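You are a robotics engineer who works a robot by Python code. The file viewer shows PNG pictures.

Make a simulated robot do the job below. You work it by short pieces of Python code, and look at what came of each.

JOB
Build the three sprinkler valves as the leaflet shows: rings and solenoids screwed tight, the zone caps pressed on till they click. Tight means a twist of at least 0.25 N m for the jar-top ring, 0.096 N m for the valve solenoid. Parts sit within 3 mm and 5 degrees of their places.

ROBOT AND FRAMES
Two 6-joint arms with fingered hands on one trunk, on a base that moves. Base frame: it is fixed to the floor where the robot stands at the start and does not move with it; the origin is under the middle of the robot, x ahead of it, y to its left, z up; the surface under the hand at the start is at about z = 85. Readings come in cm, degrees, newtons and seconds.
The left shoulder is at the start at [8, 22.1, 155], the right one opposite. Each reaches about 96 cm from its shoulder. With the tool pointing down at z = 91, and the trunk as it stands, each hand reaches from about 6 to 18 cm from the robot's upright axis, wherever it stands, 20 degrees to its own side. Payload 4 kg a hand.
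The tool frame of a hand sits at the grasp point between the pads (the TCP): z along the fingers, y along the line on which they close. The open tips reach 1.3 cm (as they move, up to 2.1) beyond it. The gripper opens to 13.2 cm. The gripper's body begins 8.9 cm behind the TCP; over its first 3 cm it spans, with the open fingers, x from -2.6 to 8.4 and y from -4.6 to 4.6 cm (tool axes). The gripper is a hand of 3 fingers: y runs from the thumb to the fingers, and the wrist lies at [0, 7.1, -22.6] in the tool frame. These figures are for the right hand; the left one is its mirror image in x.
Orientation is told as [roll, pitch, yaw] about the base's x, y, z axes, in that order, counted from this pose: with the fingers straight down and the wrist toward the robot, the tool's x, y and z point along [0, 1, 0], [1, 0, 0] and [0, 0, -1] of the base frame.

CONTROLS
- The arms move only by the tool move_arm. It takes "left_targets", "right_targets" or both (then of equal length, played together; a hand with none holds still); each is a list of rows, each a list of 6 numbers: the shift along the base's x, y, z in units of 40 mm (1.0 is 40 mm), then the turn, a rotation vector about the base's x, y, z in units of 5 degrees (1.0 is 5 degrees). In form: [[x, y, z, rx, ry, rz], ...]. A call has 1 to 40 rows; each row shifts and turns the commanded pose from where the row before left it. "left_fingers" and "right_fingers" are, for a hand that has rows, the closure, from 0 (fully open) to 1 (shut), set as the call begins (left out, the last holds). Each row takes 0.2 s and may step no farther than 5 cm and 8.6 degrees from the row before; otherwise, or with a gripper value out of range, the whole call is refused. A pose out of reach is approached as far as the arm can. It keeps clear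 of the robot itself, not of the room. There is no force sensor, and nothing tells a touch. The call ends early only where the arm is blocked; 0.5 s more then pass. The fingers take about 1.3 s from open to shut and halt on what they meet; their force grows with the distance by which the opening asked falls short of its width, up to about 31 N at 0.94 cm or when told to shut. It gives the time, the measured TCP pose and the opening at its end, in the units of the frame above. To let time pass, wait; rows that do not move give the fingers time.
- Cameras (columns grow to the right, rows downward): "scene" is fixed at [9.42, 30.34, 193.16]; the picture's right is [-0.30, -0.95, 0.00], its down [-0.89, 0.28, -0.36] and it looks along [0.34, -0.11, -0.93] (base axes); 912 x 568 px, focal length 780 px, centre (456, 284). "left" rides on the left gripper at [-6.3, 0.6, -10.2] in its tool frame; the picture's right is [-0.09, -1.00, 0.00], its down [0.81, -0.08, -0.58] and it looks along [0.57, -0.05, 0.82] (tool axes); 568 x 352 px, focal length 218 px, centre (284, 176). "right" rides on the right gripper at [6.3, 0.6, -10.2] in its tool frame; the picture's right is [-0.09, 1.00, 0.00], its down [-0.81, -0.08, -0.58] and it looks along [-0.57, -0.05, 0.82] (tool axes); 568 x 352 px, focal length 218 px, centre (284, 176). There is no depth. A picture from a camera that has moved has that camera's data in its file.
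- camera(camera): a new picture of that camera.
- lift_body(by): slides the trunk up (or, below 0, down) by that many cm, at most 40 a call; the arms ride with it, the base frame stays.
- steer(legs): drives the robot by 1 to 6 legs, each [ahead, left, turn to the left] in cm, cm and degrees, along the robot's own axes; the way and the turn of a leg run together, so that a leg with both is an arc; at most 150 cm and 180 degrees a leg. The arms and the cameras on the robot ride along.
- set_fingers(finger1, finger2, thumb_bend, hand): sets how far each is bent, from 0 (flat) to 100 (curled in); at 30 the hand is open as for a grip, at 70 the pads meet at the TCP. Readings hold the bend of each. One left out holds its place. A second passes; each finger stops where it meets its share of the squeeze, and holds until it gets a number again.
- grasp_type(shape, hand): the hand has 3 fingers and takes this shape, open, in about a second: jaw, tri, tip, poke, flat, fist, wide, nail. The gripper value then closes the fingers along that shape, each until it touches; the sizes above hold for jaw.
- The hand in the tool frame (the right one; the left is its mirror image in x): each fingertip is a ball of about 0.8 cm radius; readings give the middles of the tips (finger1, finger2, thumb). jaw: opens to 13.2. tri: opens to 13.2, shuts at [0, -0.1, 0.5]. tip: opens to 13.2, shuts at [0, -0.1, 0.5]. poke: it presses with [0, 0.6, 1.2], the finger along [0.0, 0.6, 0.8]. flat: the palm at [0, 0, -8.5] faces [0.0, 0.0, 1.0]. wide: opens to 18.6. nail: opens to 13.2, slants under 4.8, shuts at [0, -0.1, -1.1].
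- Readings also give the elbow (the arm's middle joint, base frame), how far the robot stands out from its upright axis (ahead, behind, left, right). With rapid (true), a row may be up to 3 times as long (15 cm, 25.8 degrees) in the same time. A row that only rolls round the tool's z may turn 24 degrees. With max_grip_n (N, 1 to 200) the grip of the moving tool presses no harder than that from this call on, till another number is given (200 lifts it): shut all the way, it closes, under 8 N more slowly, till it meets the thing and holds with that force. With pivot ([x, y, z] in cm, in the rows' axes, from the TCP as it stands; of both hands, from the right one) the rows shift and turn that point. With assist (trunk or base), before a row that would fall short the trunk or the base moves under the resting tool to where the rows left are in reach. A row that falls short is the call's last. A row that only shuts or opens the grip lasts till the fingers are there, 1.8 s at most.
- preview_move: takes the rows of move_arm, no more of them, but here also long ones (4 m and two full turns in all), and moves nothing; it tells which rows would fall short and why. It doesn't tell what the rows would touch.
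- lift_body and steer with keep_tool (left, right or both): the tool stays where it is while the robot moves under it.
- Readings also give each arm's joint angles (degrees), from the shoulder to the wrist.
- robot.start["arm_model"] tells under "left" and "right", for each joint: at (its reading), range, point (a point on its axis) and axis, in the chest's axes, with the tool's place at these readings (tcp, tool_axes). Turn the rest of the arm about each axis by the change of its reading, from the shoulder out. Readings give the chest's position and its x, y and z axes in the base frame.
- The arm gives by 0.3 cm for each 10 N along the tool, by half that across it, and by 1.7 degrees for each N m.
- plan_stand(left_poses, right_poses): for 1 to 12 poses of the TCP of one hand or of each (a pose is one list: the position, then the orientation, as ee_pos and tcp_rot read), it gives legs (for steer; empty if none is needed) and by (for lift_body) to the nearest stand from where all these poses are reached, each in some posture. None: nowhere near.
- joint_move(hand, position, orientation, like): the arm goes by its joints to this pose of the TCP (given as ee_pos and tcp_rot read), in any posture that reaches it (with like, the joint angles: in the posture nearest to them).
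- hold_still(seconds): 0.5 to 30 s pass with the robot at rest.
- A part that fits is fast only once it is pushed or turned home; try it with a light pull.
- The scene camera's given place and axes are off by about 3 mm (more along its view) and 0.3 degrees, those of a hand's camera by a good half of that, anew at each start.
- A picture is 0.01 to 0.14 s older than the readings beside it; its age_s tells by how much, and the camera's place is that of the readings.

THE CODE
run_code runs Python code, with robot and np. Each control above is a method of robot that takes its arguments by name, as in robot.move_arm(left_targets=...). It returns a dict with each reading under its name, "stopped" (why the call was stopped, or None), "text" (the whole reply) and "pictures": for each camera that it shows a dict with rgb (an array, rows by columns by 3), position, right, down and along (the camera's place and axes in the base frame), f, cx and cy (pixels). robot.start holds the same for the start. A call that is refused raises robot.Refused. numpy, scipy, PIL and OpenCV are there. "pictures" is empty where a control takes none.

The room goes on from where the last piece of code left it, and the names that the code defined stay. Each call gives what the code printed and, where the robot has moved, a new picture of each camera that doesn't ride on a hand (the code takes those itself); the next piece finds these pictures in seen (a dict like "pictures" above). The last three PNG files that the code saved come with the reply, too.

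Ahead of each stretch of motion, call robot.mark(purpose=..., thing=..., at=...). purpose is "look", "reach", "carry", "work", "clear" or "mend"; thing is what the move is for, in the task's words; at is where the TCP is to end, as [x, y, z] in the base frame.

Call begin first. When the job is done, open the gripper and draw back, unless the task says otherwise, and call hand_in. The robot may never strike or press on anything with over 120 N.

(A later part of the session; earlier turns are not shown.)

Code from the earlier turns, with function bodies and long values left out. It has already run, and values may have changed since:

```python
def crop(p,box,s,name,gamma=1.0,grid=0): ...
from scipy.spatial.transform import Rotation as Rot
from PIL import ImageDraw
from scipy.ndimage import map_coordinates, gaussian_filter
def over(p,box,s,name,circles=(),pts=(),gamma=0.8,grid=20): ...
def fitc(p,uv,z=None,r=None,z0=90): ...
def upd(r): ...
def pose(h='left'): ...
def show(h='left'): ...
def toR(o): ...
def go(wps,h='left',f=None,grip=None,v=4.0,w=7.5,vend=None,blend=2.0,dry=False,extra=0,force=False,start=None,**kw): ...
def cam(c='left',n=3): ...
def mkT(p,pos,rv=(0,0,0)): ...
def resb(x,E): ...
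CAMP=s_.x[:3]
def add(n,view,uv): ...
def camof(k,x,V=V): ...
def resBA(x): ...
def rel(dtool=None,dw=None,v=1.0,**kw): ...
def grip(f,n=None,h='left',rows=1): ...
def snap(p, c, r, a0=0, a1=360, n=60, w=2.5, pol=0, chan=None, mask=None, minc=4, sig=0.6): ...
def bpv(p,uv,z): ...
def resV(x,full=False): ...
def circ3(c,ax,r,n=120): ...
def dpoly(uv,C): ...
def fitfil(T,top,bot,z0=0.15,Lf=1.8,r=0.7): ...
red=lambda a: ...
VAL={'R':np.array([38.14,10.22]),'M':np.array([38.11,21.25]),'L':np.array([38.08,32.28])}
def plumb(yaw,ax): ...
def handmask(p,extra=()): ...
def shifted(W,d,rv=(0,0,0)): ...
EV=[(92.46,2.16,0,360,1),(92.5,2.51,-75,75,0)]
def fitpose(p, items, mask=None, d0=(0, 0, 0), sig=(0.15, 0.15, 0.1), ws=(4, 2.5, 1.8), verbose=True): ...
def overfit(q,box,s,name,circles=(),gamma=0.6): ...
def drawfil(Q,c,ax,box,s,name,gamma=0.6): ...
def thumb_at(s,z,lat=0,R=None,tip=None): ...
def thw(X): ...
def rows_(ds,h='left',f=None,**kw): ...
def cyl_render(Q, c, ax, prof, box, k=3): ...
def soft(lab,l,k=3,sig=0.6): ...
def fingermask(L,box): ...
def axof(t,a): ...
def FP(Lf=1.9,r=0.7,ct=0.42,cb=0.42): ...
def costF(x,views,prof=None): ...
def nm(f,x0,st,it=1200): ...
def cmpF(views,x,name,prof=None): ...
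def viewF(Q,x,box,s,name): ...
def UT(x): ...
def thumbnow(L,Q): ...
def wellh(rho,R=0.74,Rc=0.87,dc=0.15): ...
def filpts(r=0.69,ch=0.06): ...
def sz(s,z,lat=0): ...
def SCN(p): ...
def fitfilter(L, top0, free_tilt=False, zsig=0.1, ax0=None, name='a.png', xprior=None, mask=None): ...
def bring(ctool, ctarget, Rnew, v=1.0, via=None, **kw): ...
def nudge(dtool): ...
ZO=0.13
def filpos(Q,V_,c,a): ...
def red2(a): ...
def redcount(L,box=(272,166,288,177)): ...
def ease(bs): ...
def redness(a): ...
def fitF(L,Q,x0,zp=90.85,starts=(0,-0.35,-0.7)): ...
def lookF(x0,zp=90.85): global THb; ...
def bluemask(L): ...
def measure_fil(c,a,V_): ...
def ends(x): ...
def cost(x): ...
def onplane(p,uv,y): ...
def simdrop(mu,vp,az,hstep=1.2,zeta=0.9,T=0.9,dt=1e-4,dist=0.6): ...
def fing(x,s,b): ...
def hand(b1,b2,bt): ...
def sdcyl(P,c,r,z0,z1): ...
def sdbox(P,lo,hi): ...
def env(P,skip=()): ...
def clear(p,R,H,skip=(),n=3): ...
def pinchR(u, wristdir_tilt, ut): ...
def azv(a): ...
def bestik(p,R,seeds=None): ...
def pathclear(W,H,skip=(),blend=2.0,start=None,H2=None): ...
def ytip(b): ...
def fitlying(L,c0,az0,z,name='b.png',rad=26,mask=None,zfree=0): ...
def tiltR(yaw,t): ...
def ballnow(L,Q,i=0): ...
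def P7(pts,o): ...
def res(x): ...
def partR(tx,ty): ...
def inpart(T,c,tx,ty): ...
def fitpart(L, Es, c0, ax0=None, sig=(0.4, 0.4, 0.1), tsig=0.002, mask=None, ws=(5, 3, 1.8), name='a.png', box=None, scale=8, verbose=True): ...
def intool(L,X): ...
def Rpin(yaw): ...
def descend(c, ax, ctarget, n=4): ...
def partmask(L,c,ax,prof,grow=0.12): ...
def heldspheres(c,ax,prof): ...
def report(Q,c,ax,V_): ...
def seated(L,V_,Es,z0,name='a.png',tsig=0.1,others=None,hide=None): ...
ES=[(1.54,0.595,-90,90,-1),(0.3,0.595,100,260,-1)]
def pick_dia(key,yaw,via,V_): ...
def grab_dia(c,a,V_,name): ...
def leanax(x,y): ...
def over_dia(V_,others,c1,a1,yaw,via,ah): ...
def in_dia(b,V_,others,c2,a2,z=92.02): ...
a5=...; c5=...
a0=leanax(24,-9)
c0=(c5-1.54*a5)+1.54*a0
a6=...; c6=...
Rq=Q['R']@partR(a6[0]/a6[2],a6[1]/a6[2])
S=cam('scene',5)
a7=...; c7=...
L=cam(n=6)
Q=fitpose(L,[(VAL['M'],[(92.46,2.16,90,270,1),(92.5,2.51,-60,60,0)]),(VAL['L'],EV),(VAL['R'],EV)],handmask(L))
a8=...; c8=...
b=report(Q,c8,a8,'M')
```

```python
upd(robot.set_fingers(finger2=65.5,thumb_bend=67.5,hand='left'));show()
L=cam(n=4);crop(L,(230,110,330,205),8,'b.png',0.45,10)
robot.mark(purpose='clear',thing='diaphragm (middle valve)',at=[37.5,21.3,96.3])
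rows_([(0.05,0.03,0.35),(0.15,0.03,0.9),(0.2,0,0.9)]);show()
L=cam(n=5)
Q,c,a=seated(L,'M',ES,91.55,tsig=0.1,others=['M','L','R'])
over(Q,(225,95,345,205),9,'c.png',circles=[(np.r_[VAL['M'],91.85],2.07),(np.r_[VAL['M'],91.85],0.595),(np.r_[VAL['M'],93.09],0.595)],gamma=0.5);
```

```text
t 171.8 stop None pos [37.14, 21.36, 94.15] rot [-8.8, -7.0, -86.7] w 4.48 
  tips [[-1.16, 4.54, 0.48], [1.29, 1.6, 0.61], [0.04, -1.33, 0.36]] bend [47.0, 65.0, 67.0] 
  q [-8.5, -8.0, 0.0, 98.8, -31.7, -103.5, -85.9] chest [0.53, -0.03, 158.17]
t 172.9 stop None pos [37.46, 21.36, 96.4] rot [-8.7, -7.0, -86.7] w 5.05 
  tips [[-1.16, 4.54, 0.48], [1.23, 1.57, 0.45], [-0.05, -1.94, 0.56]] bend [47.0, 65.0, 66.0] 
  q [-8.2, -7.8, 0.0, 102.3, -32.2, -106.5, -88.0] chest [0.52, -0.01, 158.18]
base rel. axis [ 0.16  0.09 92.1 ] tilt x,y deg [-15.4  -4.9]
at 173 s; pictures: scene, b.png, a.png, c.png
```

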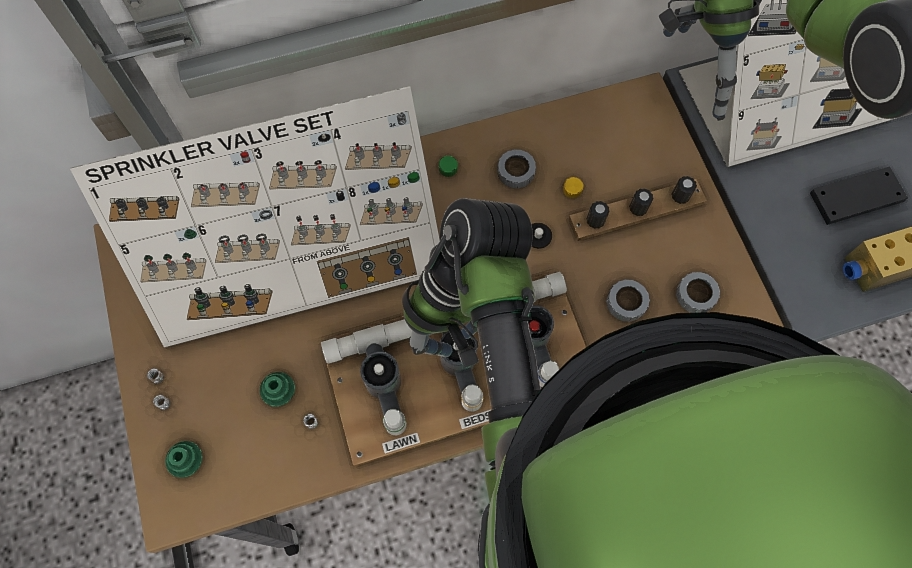

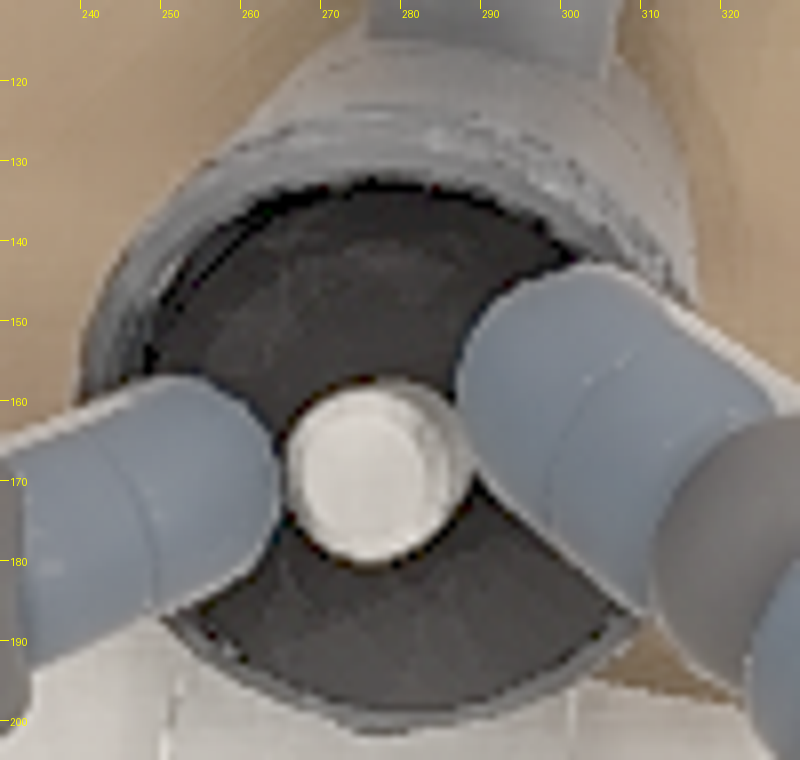

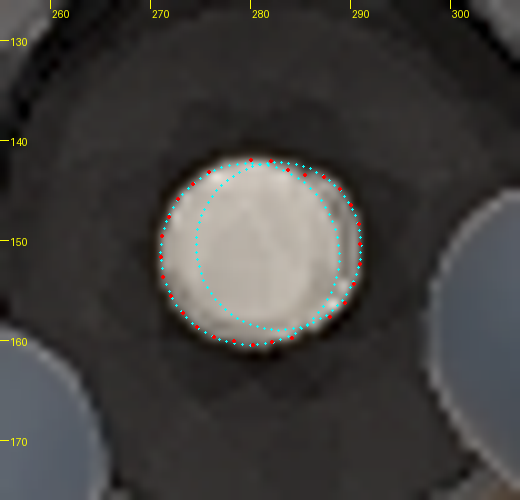

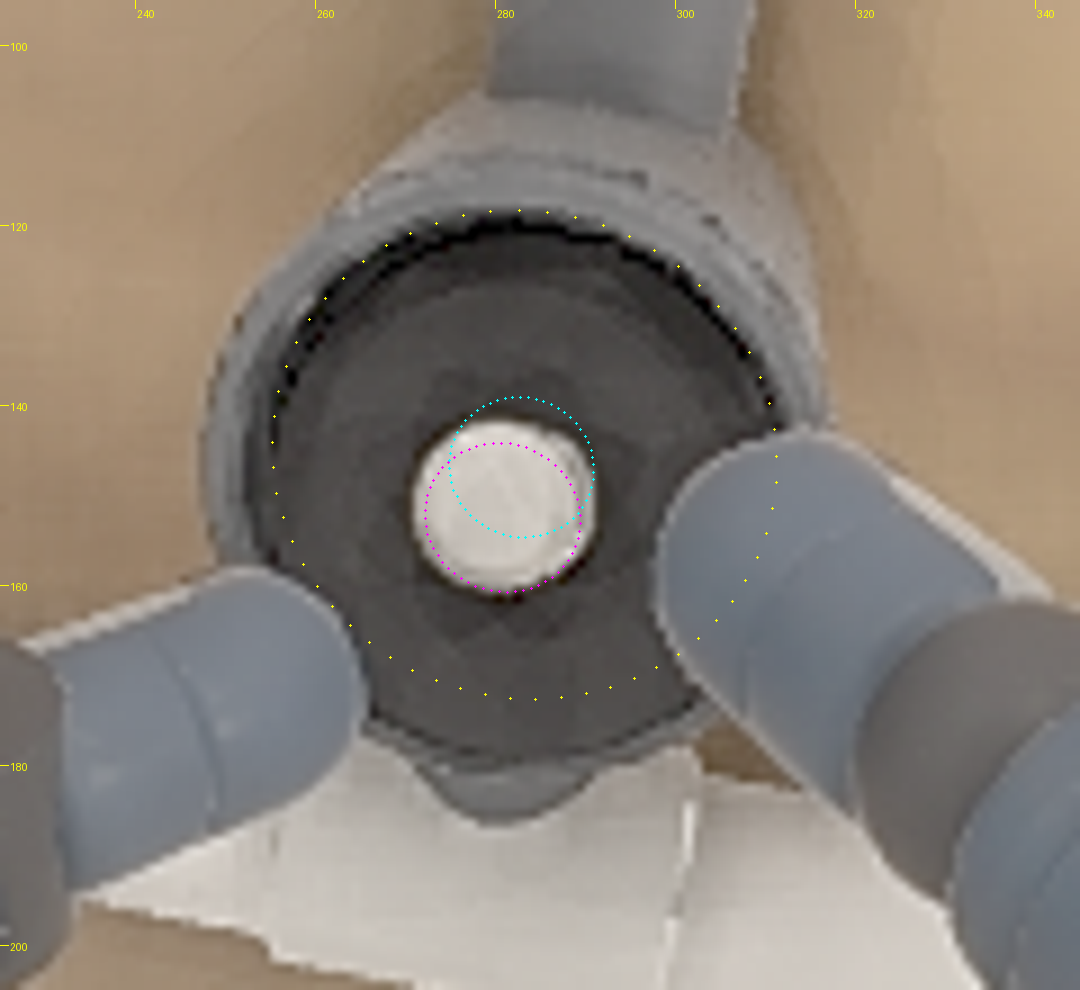

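```python
VK='M';VR=np.r_[VAL['M'],0];sdir=azv(12)
def tipnow(L,Q,i=1):
    t=L['tips'][i];b=Q['tcp']+Q['R']@np.array([[-1.2,1.2,0][i],t[1],0.54])-VR;print('tip',b.round(2));return b
b=tipnow(L,Q)
robot.mark(purpose='mend',thing='diaphragm (middle valve)',at=list((L['tcp']+sz(1.85,93.55)-b).round(1)))
Hh=hand(47,65.5,58);print(clear(Q['tcp']+sz(1.45,93.3)-b+[0,0,ZO],Q['R'],np.r_[Hh[:15],Hh[30:]]))
upd(robot.set_fingers(thumb_bend=58,hand='left'))
path=[b,b+(sz(1.85,95.2)-b)*[0.4,0.4,0.3],sz(1.7,95.0),sz(1.85,94.4),sz(1.85,93.95),sz(1.85,93.7),sz(1.85,93.55)]
rows_(np.diff(np.array(path),axis=0));show()
L=cam(n=5)
Q=fitpose(L,[(VAL['M'],[(92.46,2.16,110,250,1)]),(VAL['L'],EV),(VAL['R'],EV)],handmask(L));b=tipnow(L,Q)
c0=Q['R'].T@(VR+[0.15,0.05,92.35]-Q['tcp'])
c,a=fitpart(L,ES,c0,tsig=0.2,sig=(0.15,0.15,0.25),ws=(4,2.5,1.5),mask=bluemask(L)&handmask(L),name=None);report(Q,c,a,'M')
over(Q,(245,80,365,190),9,'c.png',circles=[(np.r_[VAL['M'],92.46],2.16),(np.r_[VAL['M'],92.5],2.51)],gamma=0.5);
```

```text
tip [ 0.54 -1.39 95.79]
[(0.83, 'vM', 0), (2.46, 'vL', 18), (5.05, 'spM', 0)]
t 175.6 stop None pos [38.75, 23.07, 94.31] rot [-8.5, -7.0, -86.7] w 6.2 
  tips [[-1.16, 4.54, 0.48], [1.17, 1.55, 0.48], [-0.03, -3.13, 0.42]] bend [47.0, 66.0, 57.0] 
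  q [-5.1, -5.8, 0.0, 96.8, -32.2, -101.7, -88.9] chest [0.44, 0.03, 158.3]
offset [ 0.15  0.01 -0.07] rot [-0.08  0.28  0.04] n [16, 50, 19, 57, 22] rms px 0.37
tip [ 1.93  0.26 93.7 ]
base [-0.41  1.45  2.21] lean [ 24.14 -11.37] n [14, 13] rms 0.09 | world [38.11 21.33 92.38]
base rel. axis [ 0.09  0.08 92.3 ] tilt x,y deg [-14.7  -4.5]
at 176 s; pictures: scene, c.png
```

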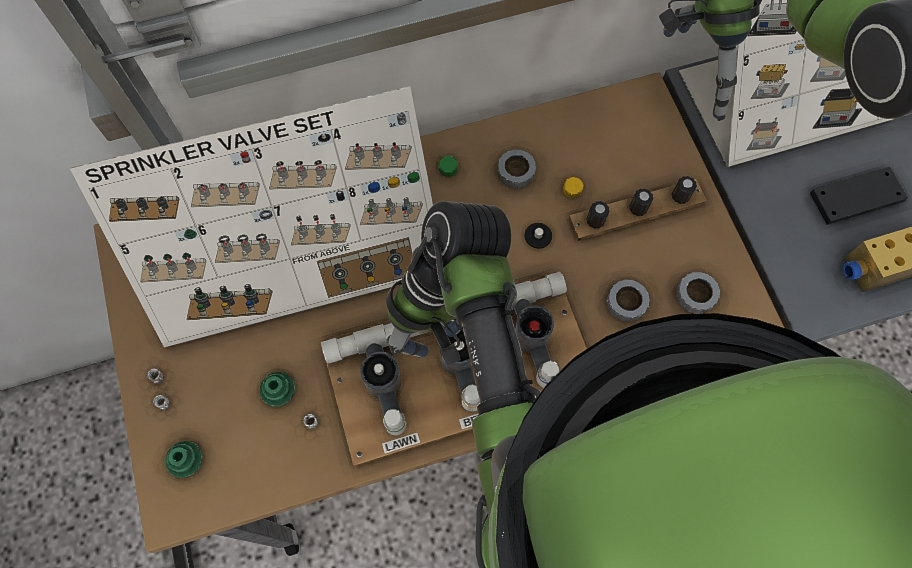

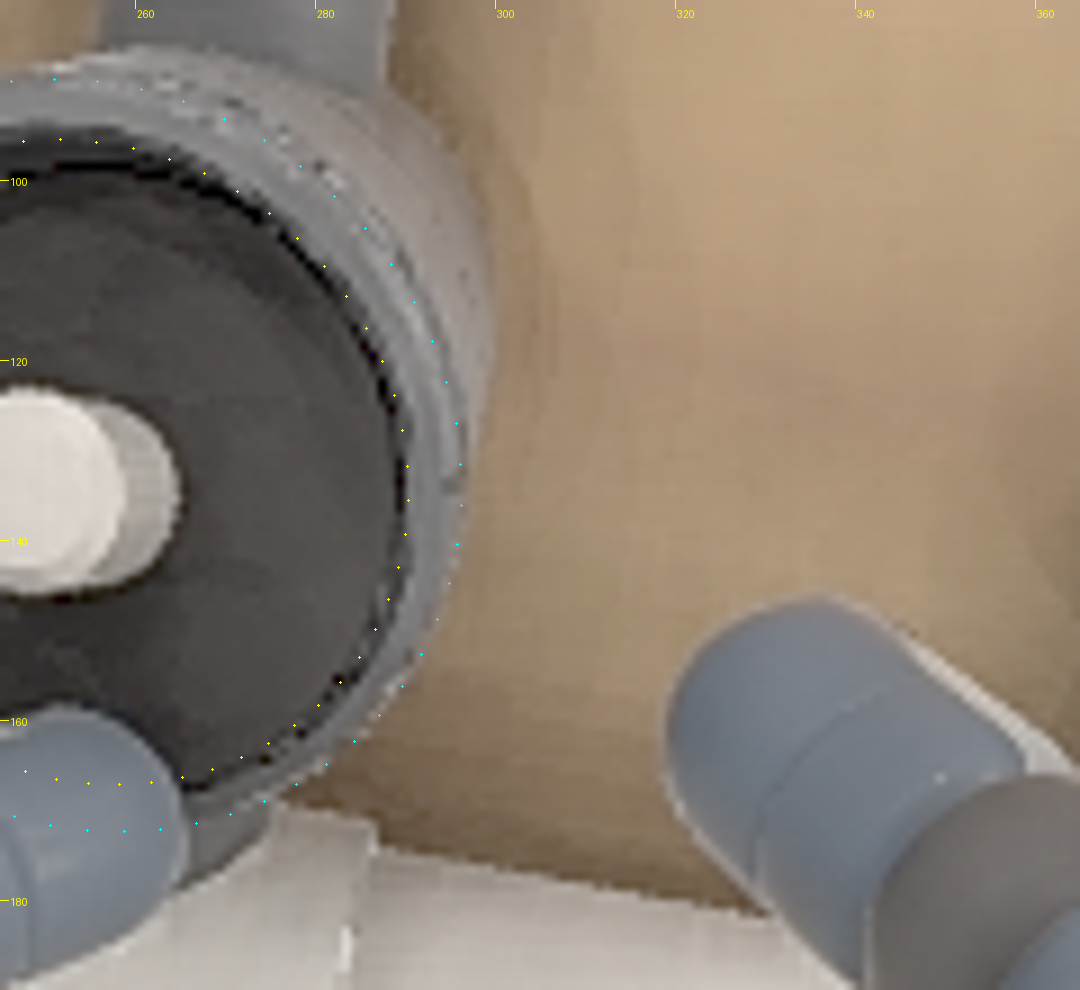

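```python
def lookD(z0=92.3,a0=None):
    L=cam(n=5)
    Q=fitpose(L,[(VAL['M'],[(92.46,2.16,110,250,1)]),(VAL['L'],EV),(VAL['R'],EV)],handmask(L));b=tipnow(L,Q)
    best=None
    c0=Q['R'].T@(VR+[0.1,0.05,z0]-Q['tcp'])
    c,a=fitpart(L,ES,c0,ax0=a0,tsig=0.2,sig=(0.15,0.15,0.25),ws=(4,2.5,1.5),mask=bluemask(L)&handmask(L),name='a.png');report(Q,c,a,'M')
    over(Q,(200,75,320,190),9,'c.png',circles=[(np.r_[VAL['M'],92.46],2.16),(np.r_[VAL['M'],92.5],2.51)],gamma=0.5);return L,Q,c,a
rows_([(-0.03,0.02,-0.14),(-0.03,0.02,-0.12)]);show()
L,Q,c,a=lookD()
```

```text
t 176.3 stop None pos [38.91, 23.24, 94.36] rot [-8.3, -7.3, -86.7] w 6.2 
  tips [[-1.16, 4.54, 0.48], [1.28, 1.6, 0.49], [-0.03, -3.13, 0.42]] bend [47.0, 65.0, 57.0] 
  q [-4.7, -5.8, 0.0, 96.9, -32.1, -101.5, -89.0] chest [0.29, 0.06, 158.18]
offset [ 0.01 -0.04 -0.07] rot [0.05 0.34 0.02] n [15, 50, 20, 58, 23] rms px 0.36
tip [ 1.95  0.35 93.75]
base [-0.43  1.55  2.28] lean [ 23.27 -11.79] n [15, 13] rms 0.15 | world [38.26 21.38 92.39]
base rel. axis [ 0.09  0.1  92.29] tilt x,y deg [-14.   -4.7]
at 176 s; pictures: scene, a.png, c.png
```

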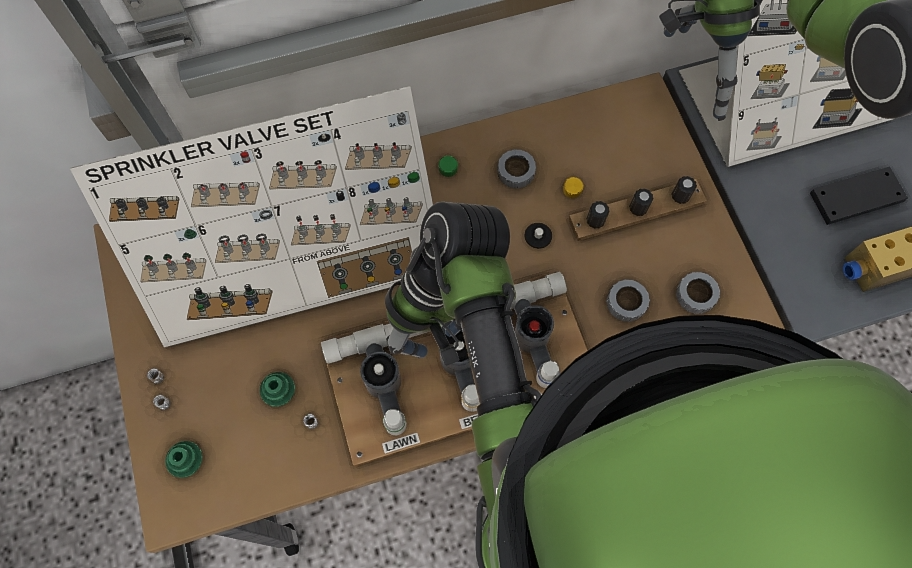

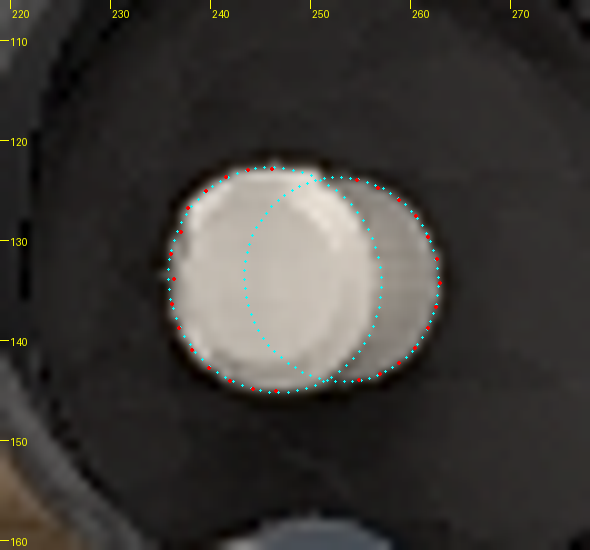

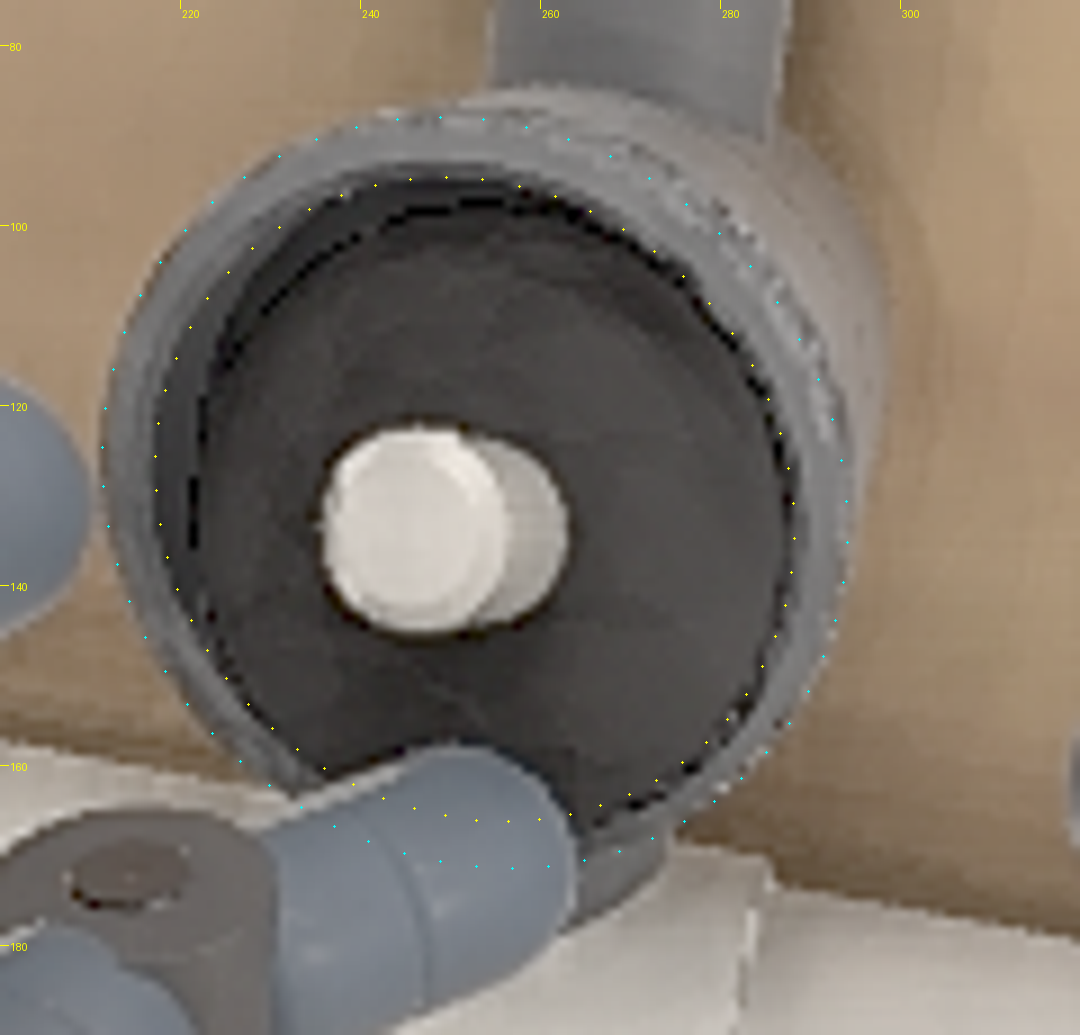

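```python
L=cam(n=8);Q=fitpose(L,[(VAL['M'],[(92.46,2.16,110,250,1)]),(VAL['L'],EV),(VAL['R'],EV)],handmask(L))
g=L['rgb'].astype(float).mean(2);pts=[]
for t in list(range(-195,65,8)):
    dv=np.array([np.cos(np.radians(t)),np.sin(np.radians(t))]);rs=np.arange(27,40,0.1);P_=np.array([254,131.5])+rs[:,None]*dv
    v=gaussian_filter(map_coordinates(g,[P_[:,1]-.5,P_[:,0]-.5],order=1),4);pts.append(P_[v.argmin()])
pts=np.array(pts)
im=crop(L,(205,80,305,180),11,None,0.4,10);d=ImageDraw.Draw(im)
for u,v in (pts-[205,80])*11:d.ellipse([u-2,v-2,u+2,v+2],fill=(255,0,0))
im.save('c.png')
for z0 in(91.9,92.0,92.1,92.2,92.3):
    c0=Q['R'].T@(VR+[0.1,0.05,z0]-Q['tcp']);T=mkT(L,CAMP)
    c_,a_=c,a
    k=(c0[2]-CAMP[2])/(c[2]-CAMP[2]);c_=np.array(CAMP)+(c-np.array(CAMP))*k
    q=inpart(T,c_,a[0]/a[2],a[1]/a[2]);f=fitc(q,pts,z=0.3)
    b_=Q['tcp']+Q['R']@c_-VR;print(z0,b_.round(2),f)
```

```text
offset [ 0.01 -0.04 -0.07] rot [0.05 0.34 0.02] n [15, 50, 20, 58, 23] rms px 0.37
91.9 [ 0.21  0.02 91.89] (array([0.01, 0.04, 2.1 ]), np.float64(0.108))
92.0 [ 0.18  0.04 91.99] (array([0.01, 0.04, 2.09]), np.float64(0.107))
92.1 [ 0.15  0.06 92.09] (array([0.01, 0.04, 2.07]), np.float64(0.106))
92.2 [ 0.12  0.08 92.19] (array([0.01, 0.04, 2.06]), np.float64(0.105))
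92.3 [ 0.09  0.1  92.3 ] (array([0.01, 0.04, 2.04]), np.float64(0.104))
at 176 s; pictures: c.png
```

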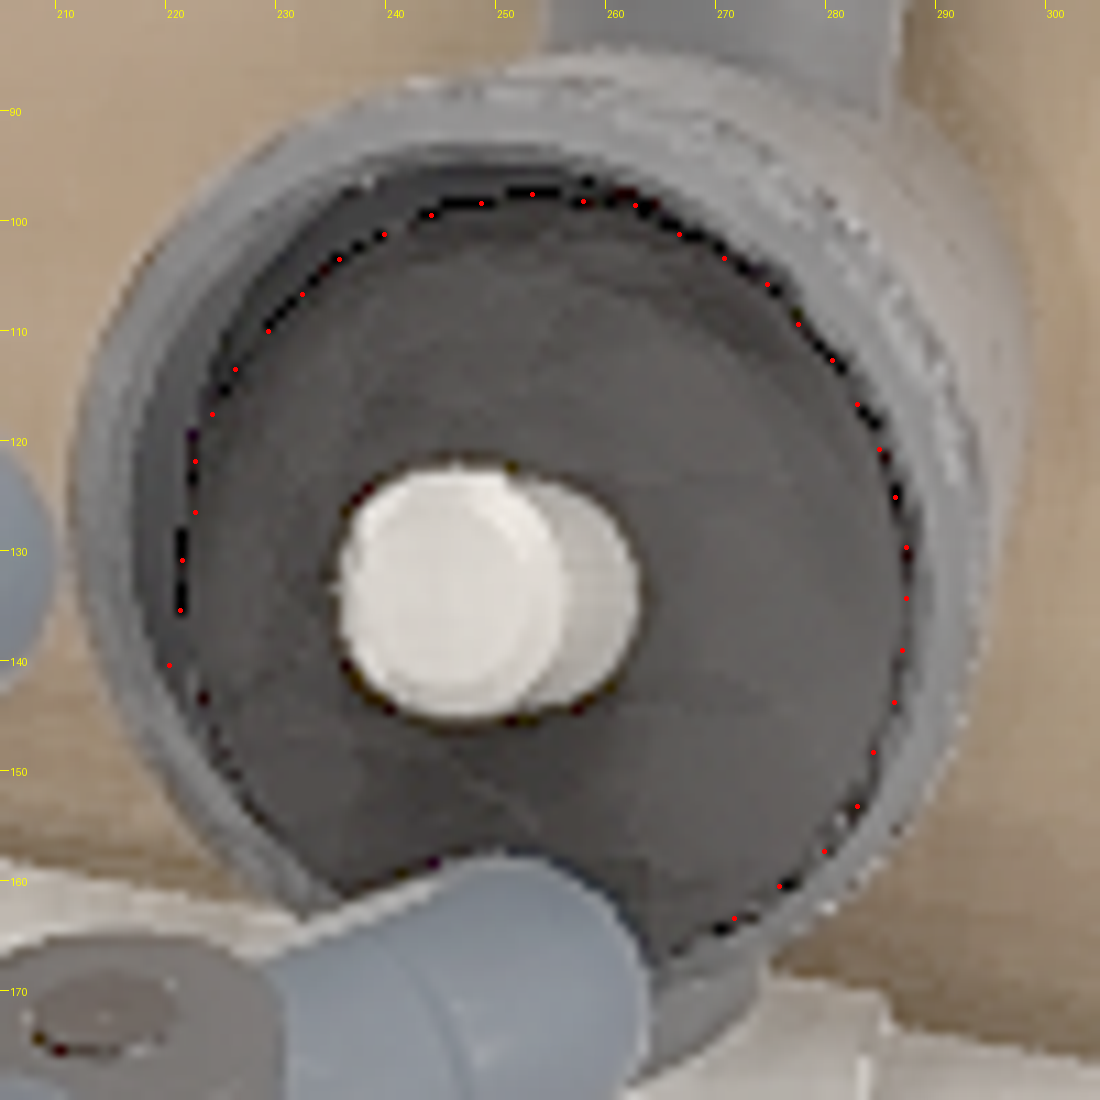

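```python
bD=np.array([0.18,0.04,91.98]);uD=np.array([np.sin(np.radians(-14.7)),np.sin(np.radians(-4.5)),0]);uD[2]=np.sqrt(1-uD@uD)
Rn=toR([-4,-4,-88]);X=VR+bD+1.36*uD
tn=X-Rn@np.array([0.6,0.03,0.5]);print(tn)
off=np.array([0.08,0.02,-0.08])
# the commanded pose lies about 0.4 below the measured one (the finger presses)
p,R=pose();pc=p-[0.1,0.1,0.42]
robot.mark(purpose='mend',thing='diaphragm (middle valve)',at=list((tn-off).round(1)))
go([(p+[0,0,1.5],R),(tn-off+[0,0,2.0],Rn)],start=(pc,R),v=1.2,blend=0.6,vend=0.3)
upd(robot.set_fingers(finger2=64.7,thumb_bend=66.3,hand='left'));show()
L=cam(n=5);Q=fitpose(L,[(VAL['M'],[(92.46,2.16,110,250,1)]),(VAL['L'],EV),(VAL['R'],EV)],handmask(L))
c,a=fitpart(L,ES,Q['R'].T@(VR+bD-Q['tcp']),ax0=-Q['R'].T@uD,tsig=0.1,sig=(0.15,0.15,0.02),ws=(3,2,1.5),mask=bluemask(L)&handmask(L));b=report(Q,c,a,'M')
print('grip point in tool',c-1.36*a)
```

```text
[37.38 21.23 93.83]
t 178.8 stop None pos [37.1, 21.21, 95.79] rot [-4.2, -3.9, -87.8] w 4.71 
  tips [[-1.16, 4.54, 0.48], [1.14, 1.89, 0.47], [-0.03, -1.65, 0.41]] bend [47.0, 64.0, 66.0] 
  q [-11.6, -10.4, 0.0, 103.7, -35.2, -103.8, -83.2] chest [0.3, -0.05, 158.33]
offset [0.11 0.02 0.  ] rot [-0.07  0.17  0.13] n [21, 57, 18, 30, 14] rms px 0.3
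base [ 1.4  -0.34  3.69] lean [ 17.73 -11.15] n [15, 13] rms 0.14 | world [38.23 21.33 91.99]
base rel. axis [ 0.18  0.1  91.98] tilt x,y deg [-12.7  -7.3]
grip point in tool [ 1.   -0.09  2.42]
at 179 s; pictures: scene, a.png
```

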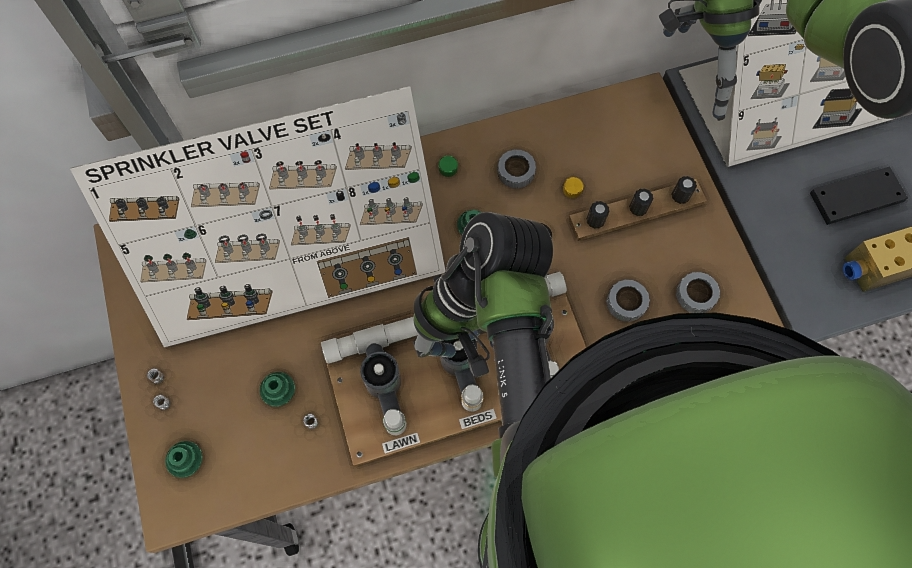

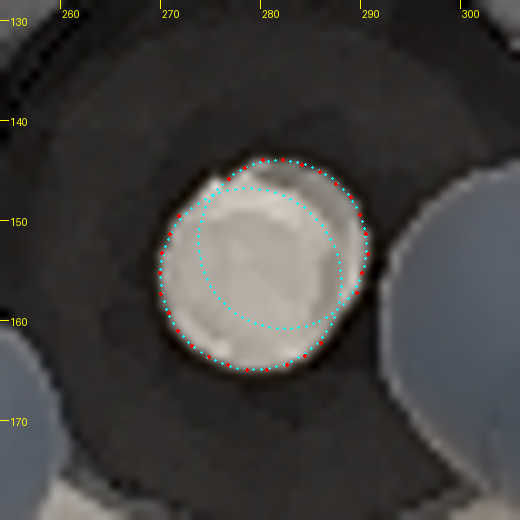

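```python
rows_(descend(c-1.36*a,a,[0.6,0.07,0.5]));show()
def lookM(c0,a0,zs=0.05,Es=ES):
    L=cam(n=5);Q=fitpose(L,[(VAL['M'],[(92.46,2.16,110,250,1)]),(VAL['L'],EV),(VAL['R'],EV)],handmask(L))
    if c0 is None:c0=Q['R'].T@(VR+bD-Q['tcp'])
    c,a=fitpart(L,Es,c0,ax0=a0,tsig=0.1,sig=(0.15,0.15,zs),ws=(3,2,1.5),mask=bluemask(L)&handmask(L),box=(230,110,330,205),scale=10);b=report(Q,c,a,'M')
    print('grip point in tool',c-1.36*a);return L,Q,c,a,b
L,Q,c,a,b=lookM(None,a,0.02)
```

```text
t 180.0 stop None pos [37.61, 21.19, 94.07] rot [-4.2, -3.8, -87.8] w 4.73 
  tips [[-1.16, 4.54, 0.48], [1.23, 1.71, 0.52], [-0.03, -1.65, 0.41]] bend [47.0, 64.0, 66.0] 
  q [-11.4, -9.6, 0.0, 99.9, -34.9, -101.2, -81.5] chest [0.28, -0.05, 158.33]
offset [ 0.01  0.11 -0.1 ] rot [-0.11  0.46  0.14] n [19, 55, 17, 32, 16] rms px 0.31
base [ 0.93 -0.13  1.88] lean [20.5 -7.8] n [15, 12] rms 0.28 | world [38.4  21.22 92.12]
base rel. axis [ 0.21  0.07 91.98] tilt x,y deg [-15.3  -4.2]
grip point in tool [0.46 0.04 0.61]
at 180 s; pictures: scene, a.png
```

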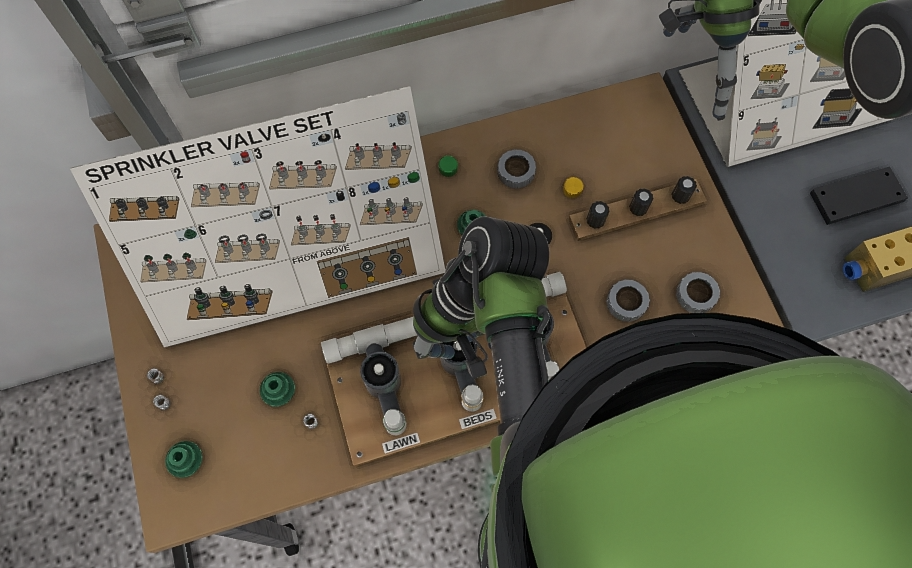

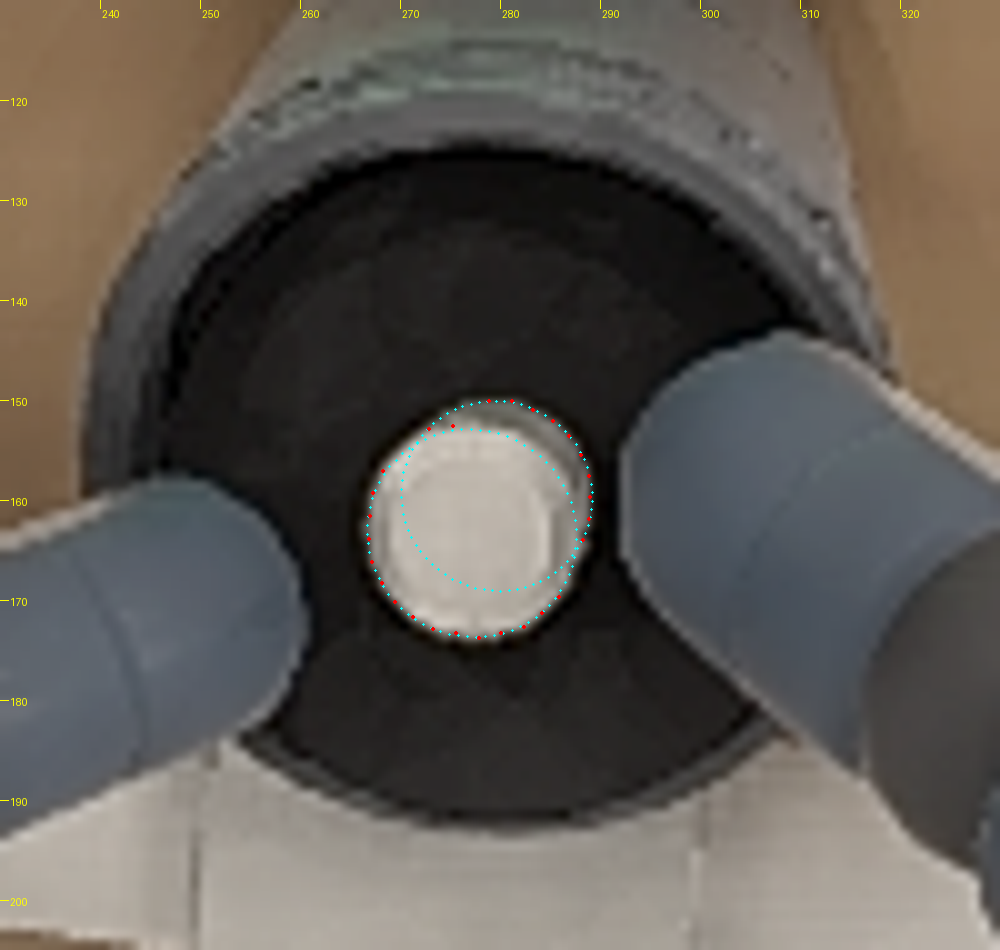

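```python
nudge([-0.14,0,0.15])
upd(robot.set_fingers(finger2=70.5,thumb_bend=69.7,hand='left'));show()
rows_([(-0.02,0,0.2),(-0.06,0,0.25),(-0.08,-0.02,0.1)]);show()
L,Q,c,a,b=lookM(c+[0.14,0.05,-0.15],a,0.04,Es=ES+[(0.3,2.09,-35,35,1),(1.54,0.595,150,260,-1)])
```

```text
t 181.7 stop None pos [37.38, 21.16, 94.24] rot [-4.0, -3.9, -88.0] w 4.39 
  tips [[-1.16, 4.54, 0.48], [1.25, 1.42, 0.93], [0.0, -1.19, 0.68]] bend [47.0, 65.0, 70.0] 
  q [-11.6, -9.8, 0.0, 100.2, -34.8, -101.3, -81.6] chest [0.26, -0.09, 158.26]
t 182.8 stop None pos [37.26, 21.21, 94.26] rot [-4.4, -3.7, -87.7] w 4.29 
  tips [[-1.16, 4.54, 0.48], [1.17, 1.19, 0.87], [-0.03, -1.04, 0.54]] bend [47.0, 66.0, 70.0] 
  q [-11.6, -10.0, 0.0, 100.6, -35.0, -101.8, -81.8] chest [0.62, -0.1, 158.21]
offset [ 0.07  0.06 -0.05] rot [-0.16  0.3  -0.01] n [17, 59, 21, 33, 13] rms px 0.33
base [ 1.05 -0.11  1.73] lean [23.38 -6.31] n [7, 5, 6, 6] rms 0.33 | world [38.17 21.23 92.45]
base rel. axis [ 0.06  0.01 92.37] tilt x,y deg [-18.1  -2.9]
grip point in tool [0.51 0.03 0.49]
at 183 s; pictures: scene, a.png
```

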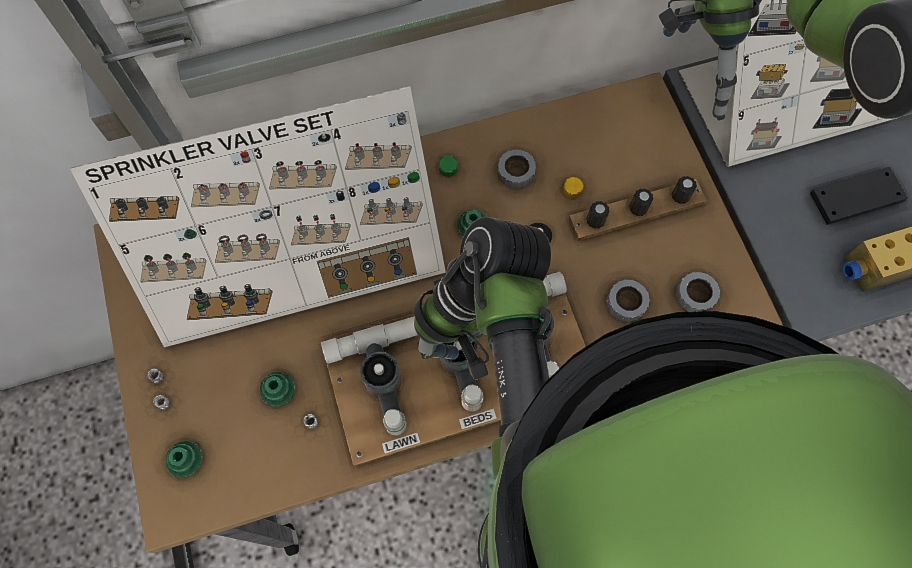

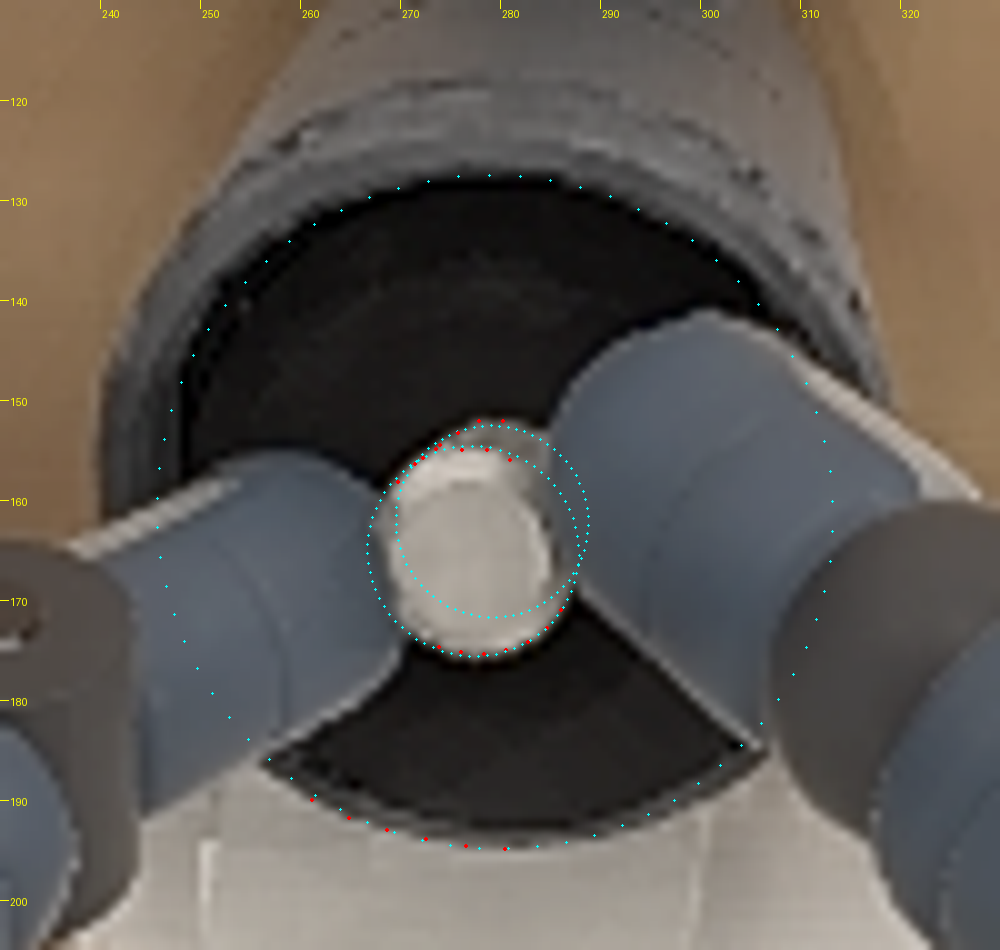

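```python
rows_([(0,0,0.25),(-0.05,0,0.2)]);show()
L,Q,c,a,b=lookM(np.array([1.1,-0.1,1.95]),a,0.03,Es=ES+[(1.54,0.595,150,260,-1)])
```

```text
t 183.6 stop None pos [37.07, 21.27, 94.78] rot [-4.4, -3.7, -87.7] w 4.29 
  tips [[-1.16, 4.54, 0.48], [1.26, 1.09, 0.92], [-0.03, -1.04, 0.54]] bend [47.0, 66.0, 70.0] 
  q [-11.6, -10.2, 0.0, 101.5, -35.1, -102.5, -82.2] chest [0.58, -0.08, 158.22]
offset [ 0.08  0.05 -0.15] rot [-0.16  0.29  0.  ] n [18, 53, 23, 29, 14] rms px 0.33
base [ 1.12 -0.2   1.95] lean [24.97 -3.74] n [5, 6, 4] rms 0.31 | world [38.04 21.38 92.74]
base rel. axis [-0.05  0.15 92.56] tilt x,y deg [-19.8  -0.6]
grip point in tool [ 0.55 -0.12  0.72]
at 184 s; pictures: scene, a.png
```

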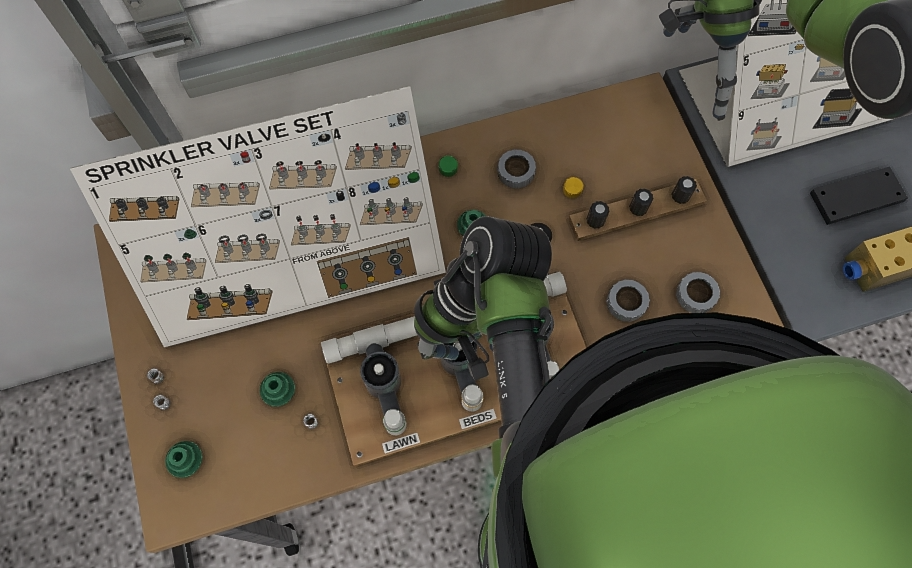

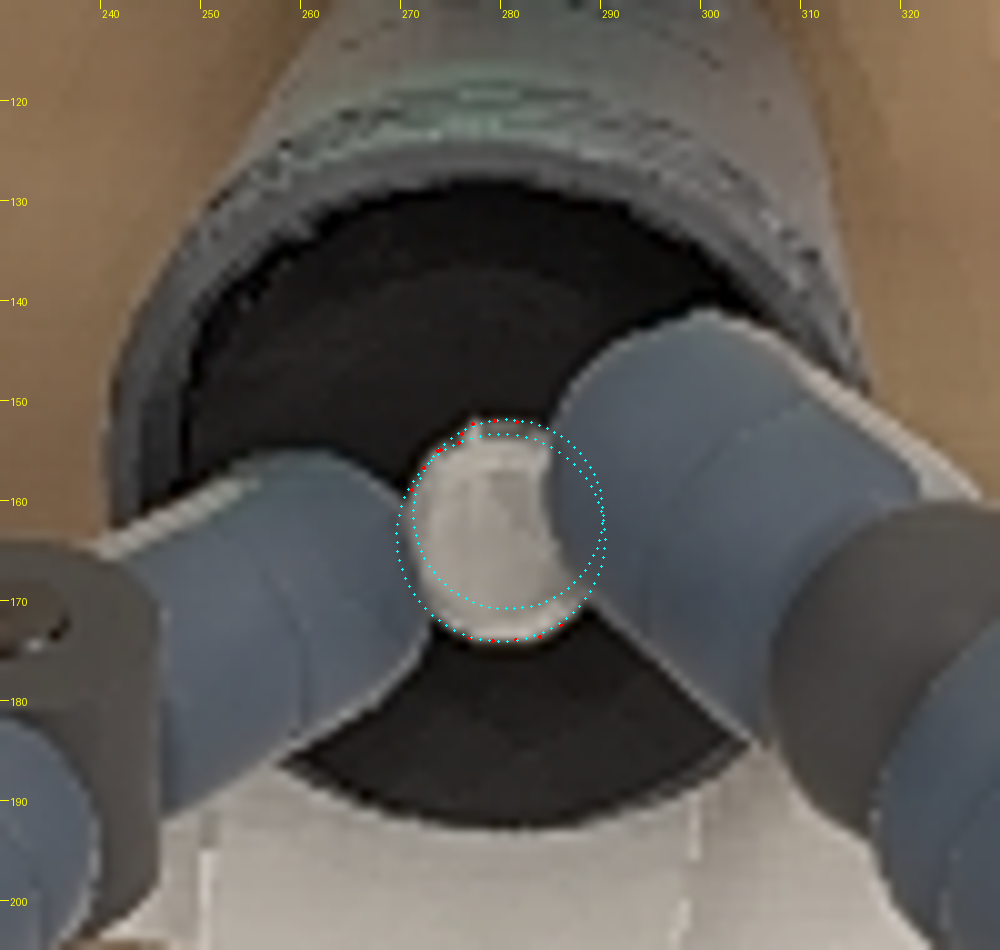

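```python
def shiftheld(Q,c,target,rv,fr=(0.15,0.25,0.25,0.2,0.15)):
    rv=np.array(rv,float);Rn=Rot.from_rotvec(np.radians(rv)).as_matrix()@Q['R']
    d=VR+np.array(target)-Rn@c-Q['tcp'];print('move',d)
    return rows_([np.r_[d*f,rv*f] for f in fr])
shiftheld(Q,c,[-0.05,0.03,92.33],[0,11,0]);show()
L,Q,c,a,b=lookM(c,a,0.02,Es=ES+[(1.54,0.595,150,260,-1)])
```

```text
move [ 0.41 -0.12 -0.08]
t 185.2 stop None pos [37.56, 21.09, 94.64] rot [-15.3, -3.2, -87.2] w 4.29 
  tips [[-1.16, 4.54, 0.48], [1.2, 0.96, 1.01], [-0.03, -1.04, 0.54]] bend [47.0, 67.0, 70.0] 
  q [-10.4, -3.0, 0.0, 93.1, -34.8, -109.5, -88.9] chest [0.57, -0.12, 158.22]
offset [ 0.02 -0.01 -0.01] rot [-0.14  0.22  0.14] n [15, 58, 19, 31, 15] rms px 0.37
base [ 1.18 -0.21  1.95] lean [28.74 -1.91] n [4, 5, 4] rms 0.16 | world [38.18 21.2  92.44]
base rel. axis [ 0.04 -0.08 92.42] tilt x,y deg [-13.2   0.9]
grip point in tool [ 0.53 -0.17  0.76]
at 185 s; pictures: scene, a.png
```

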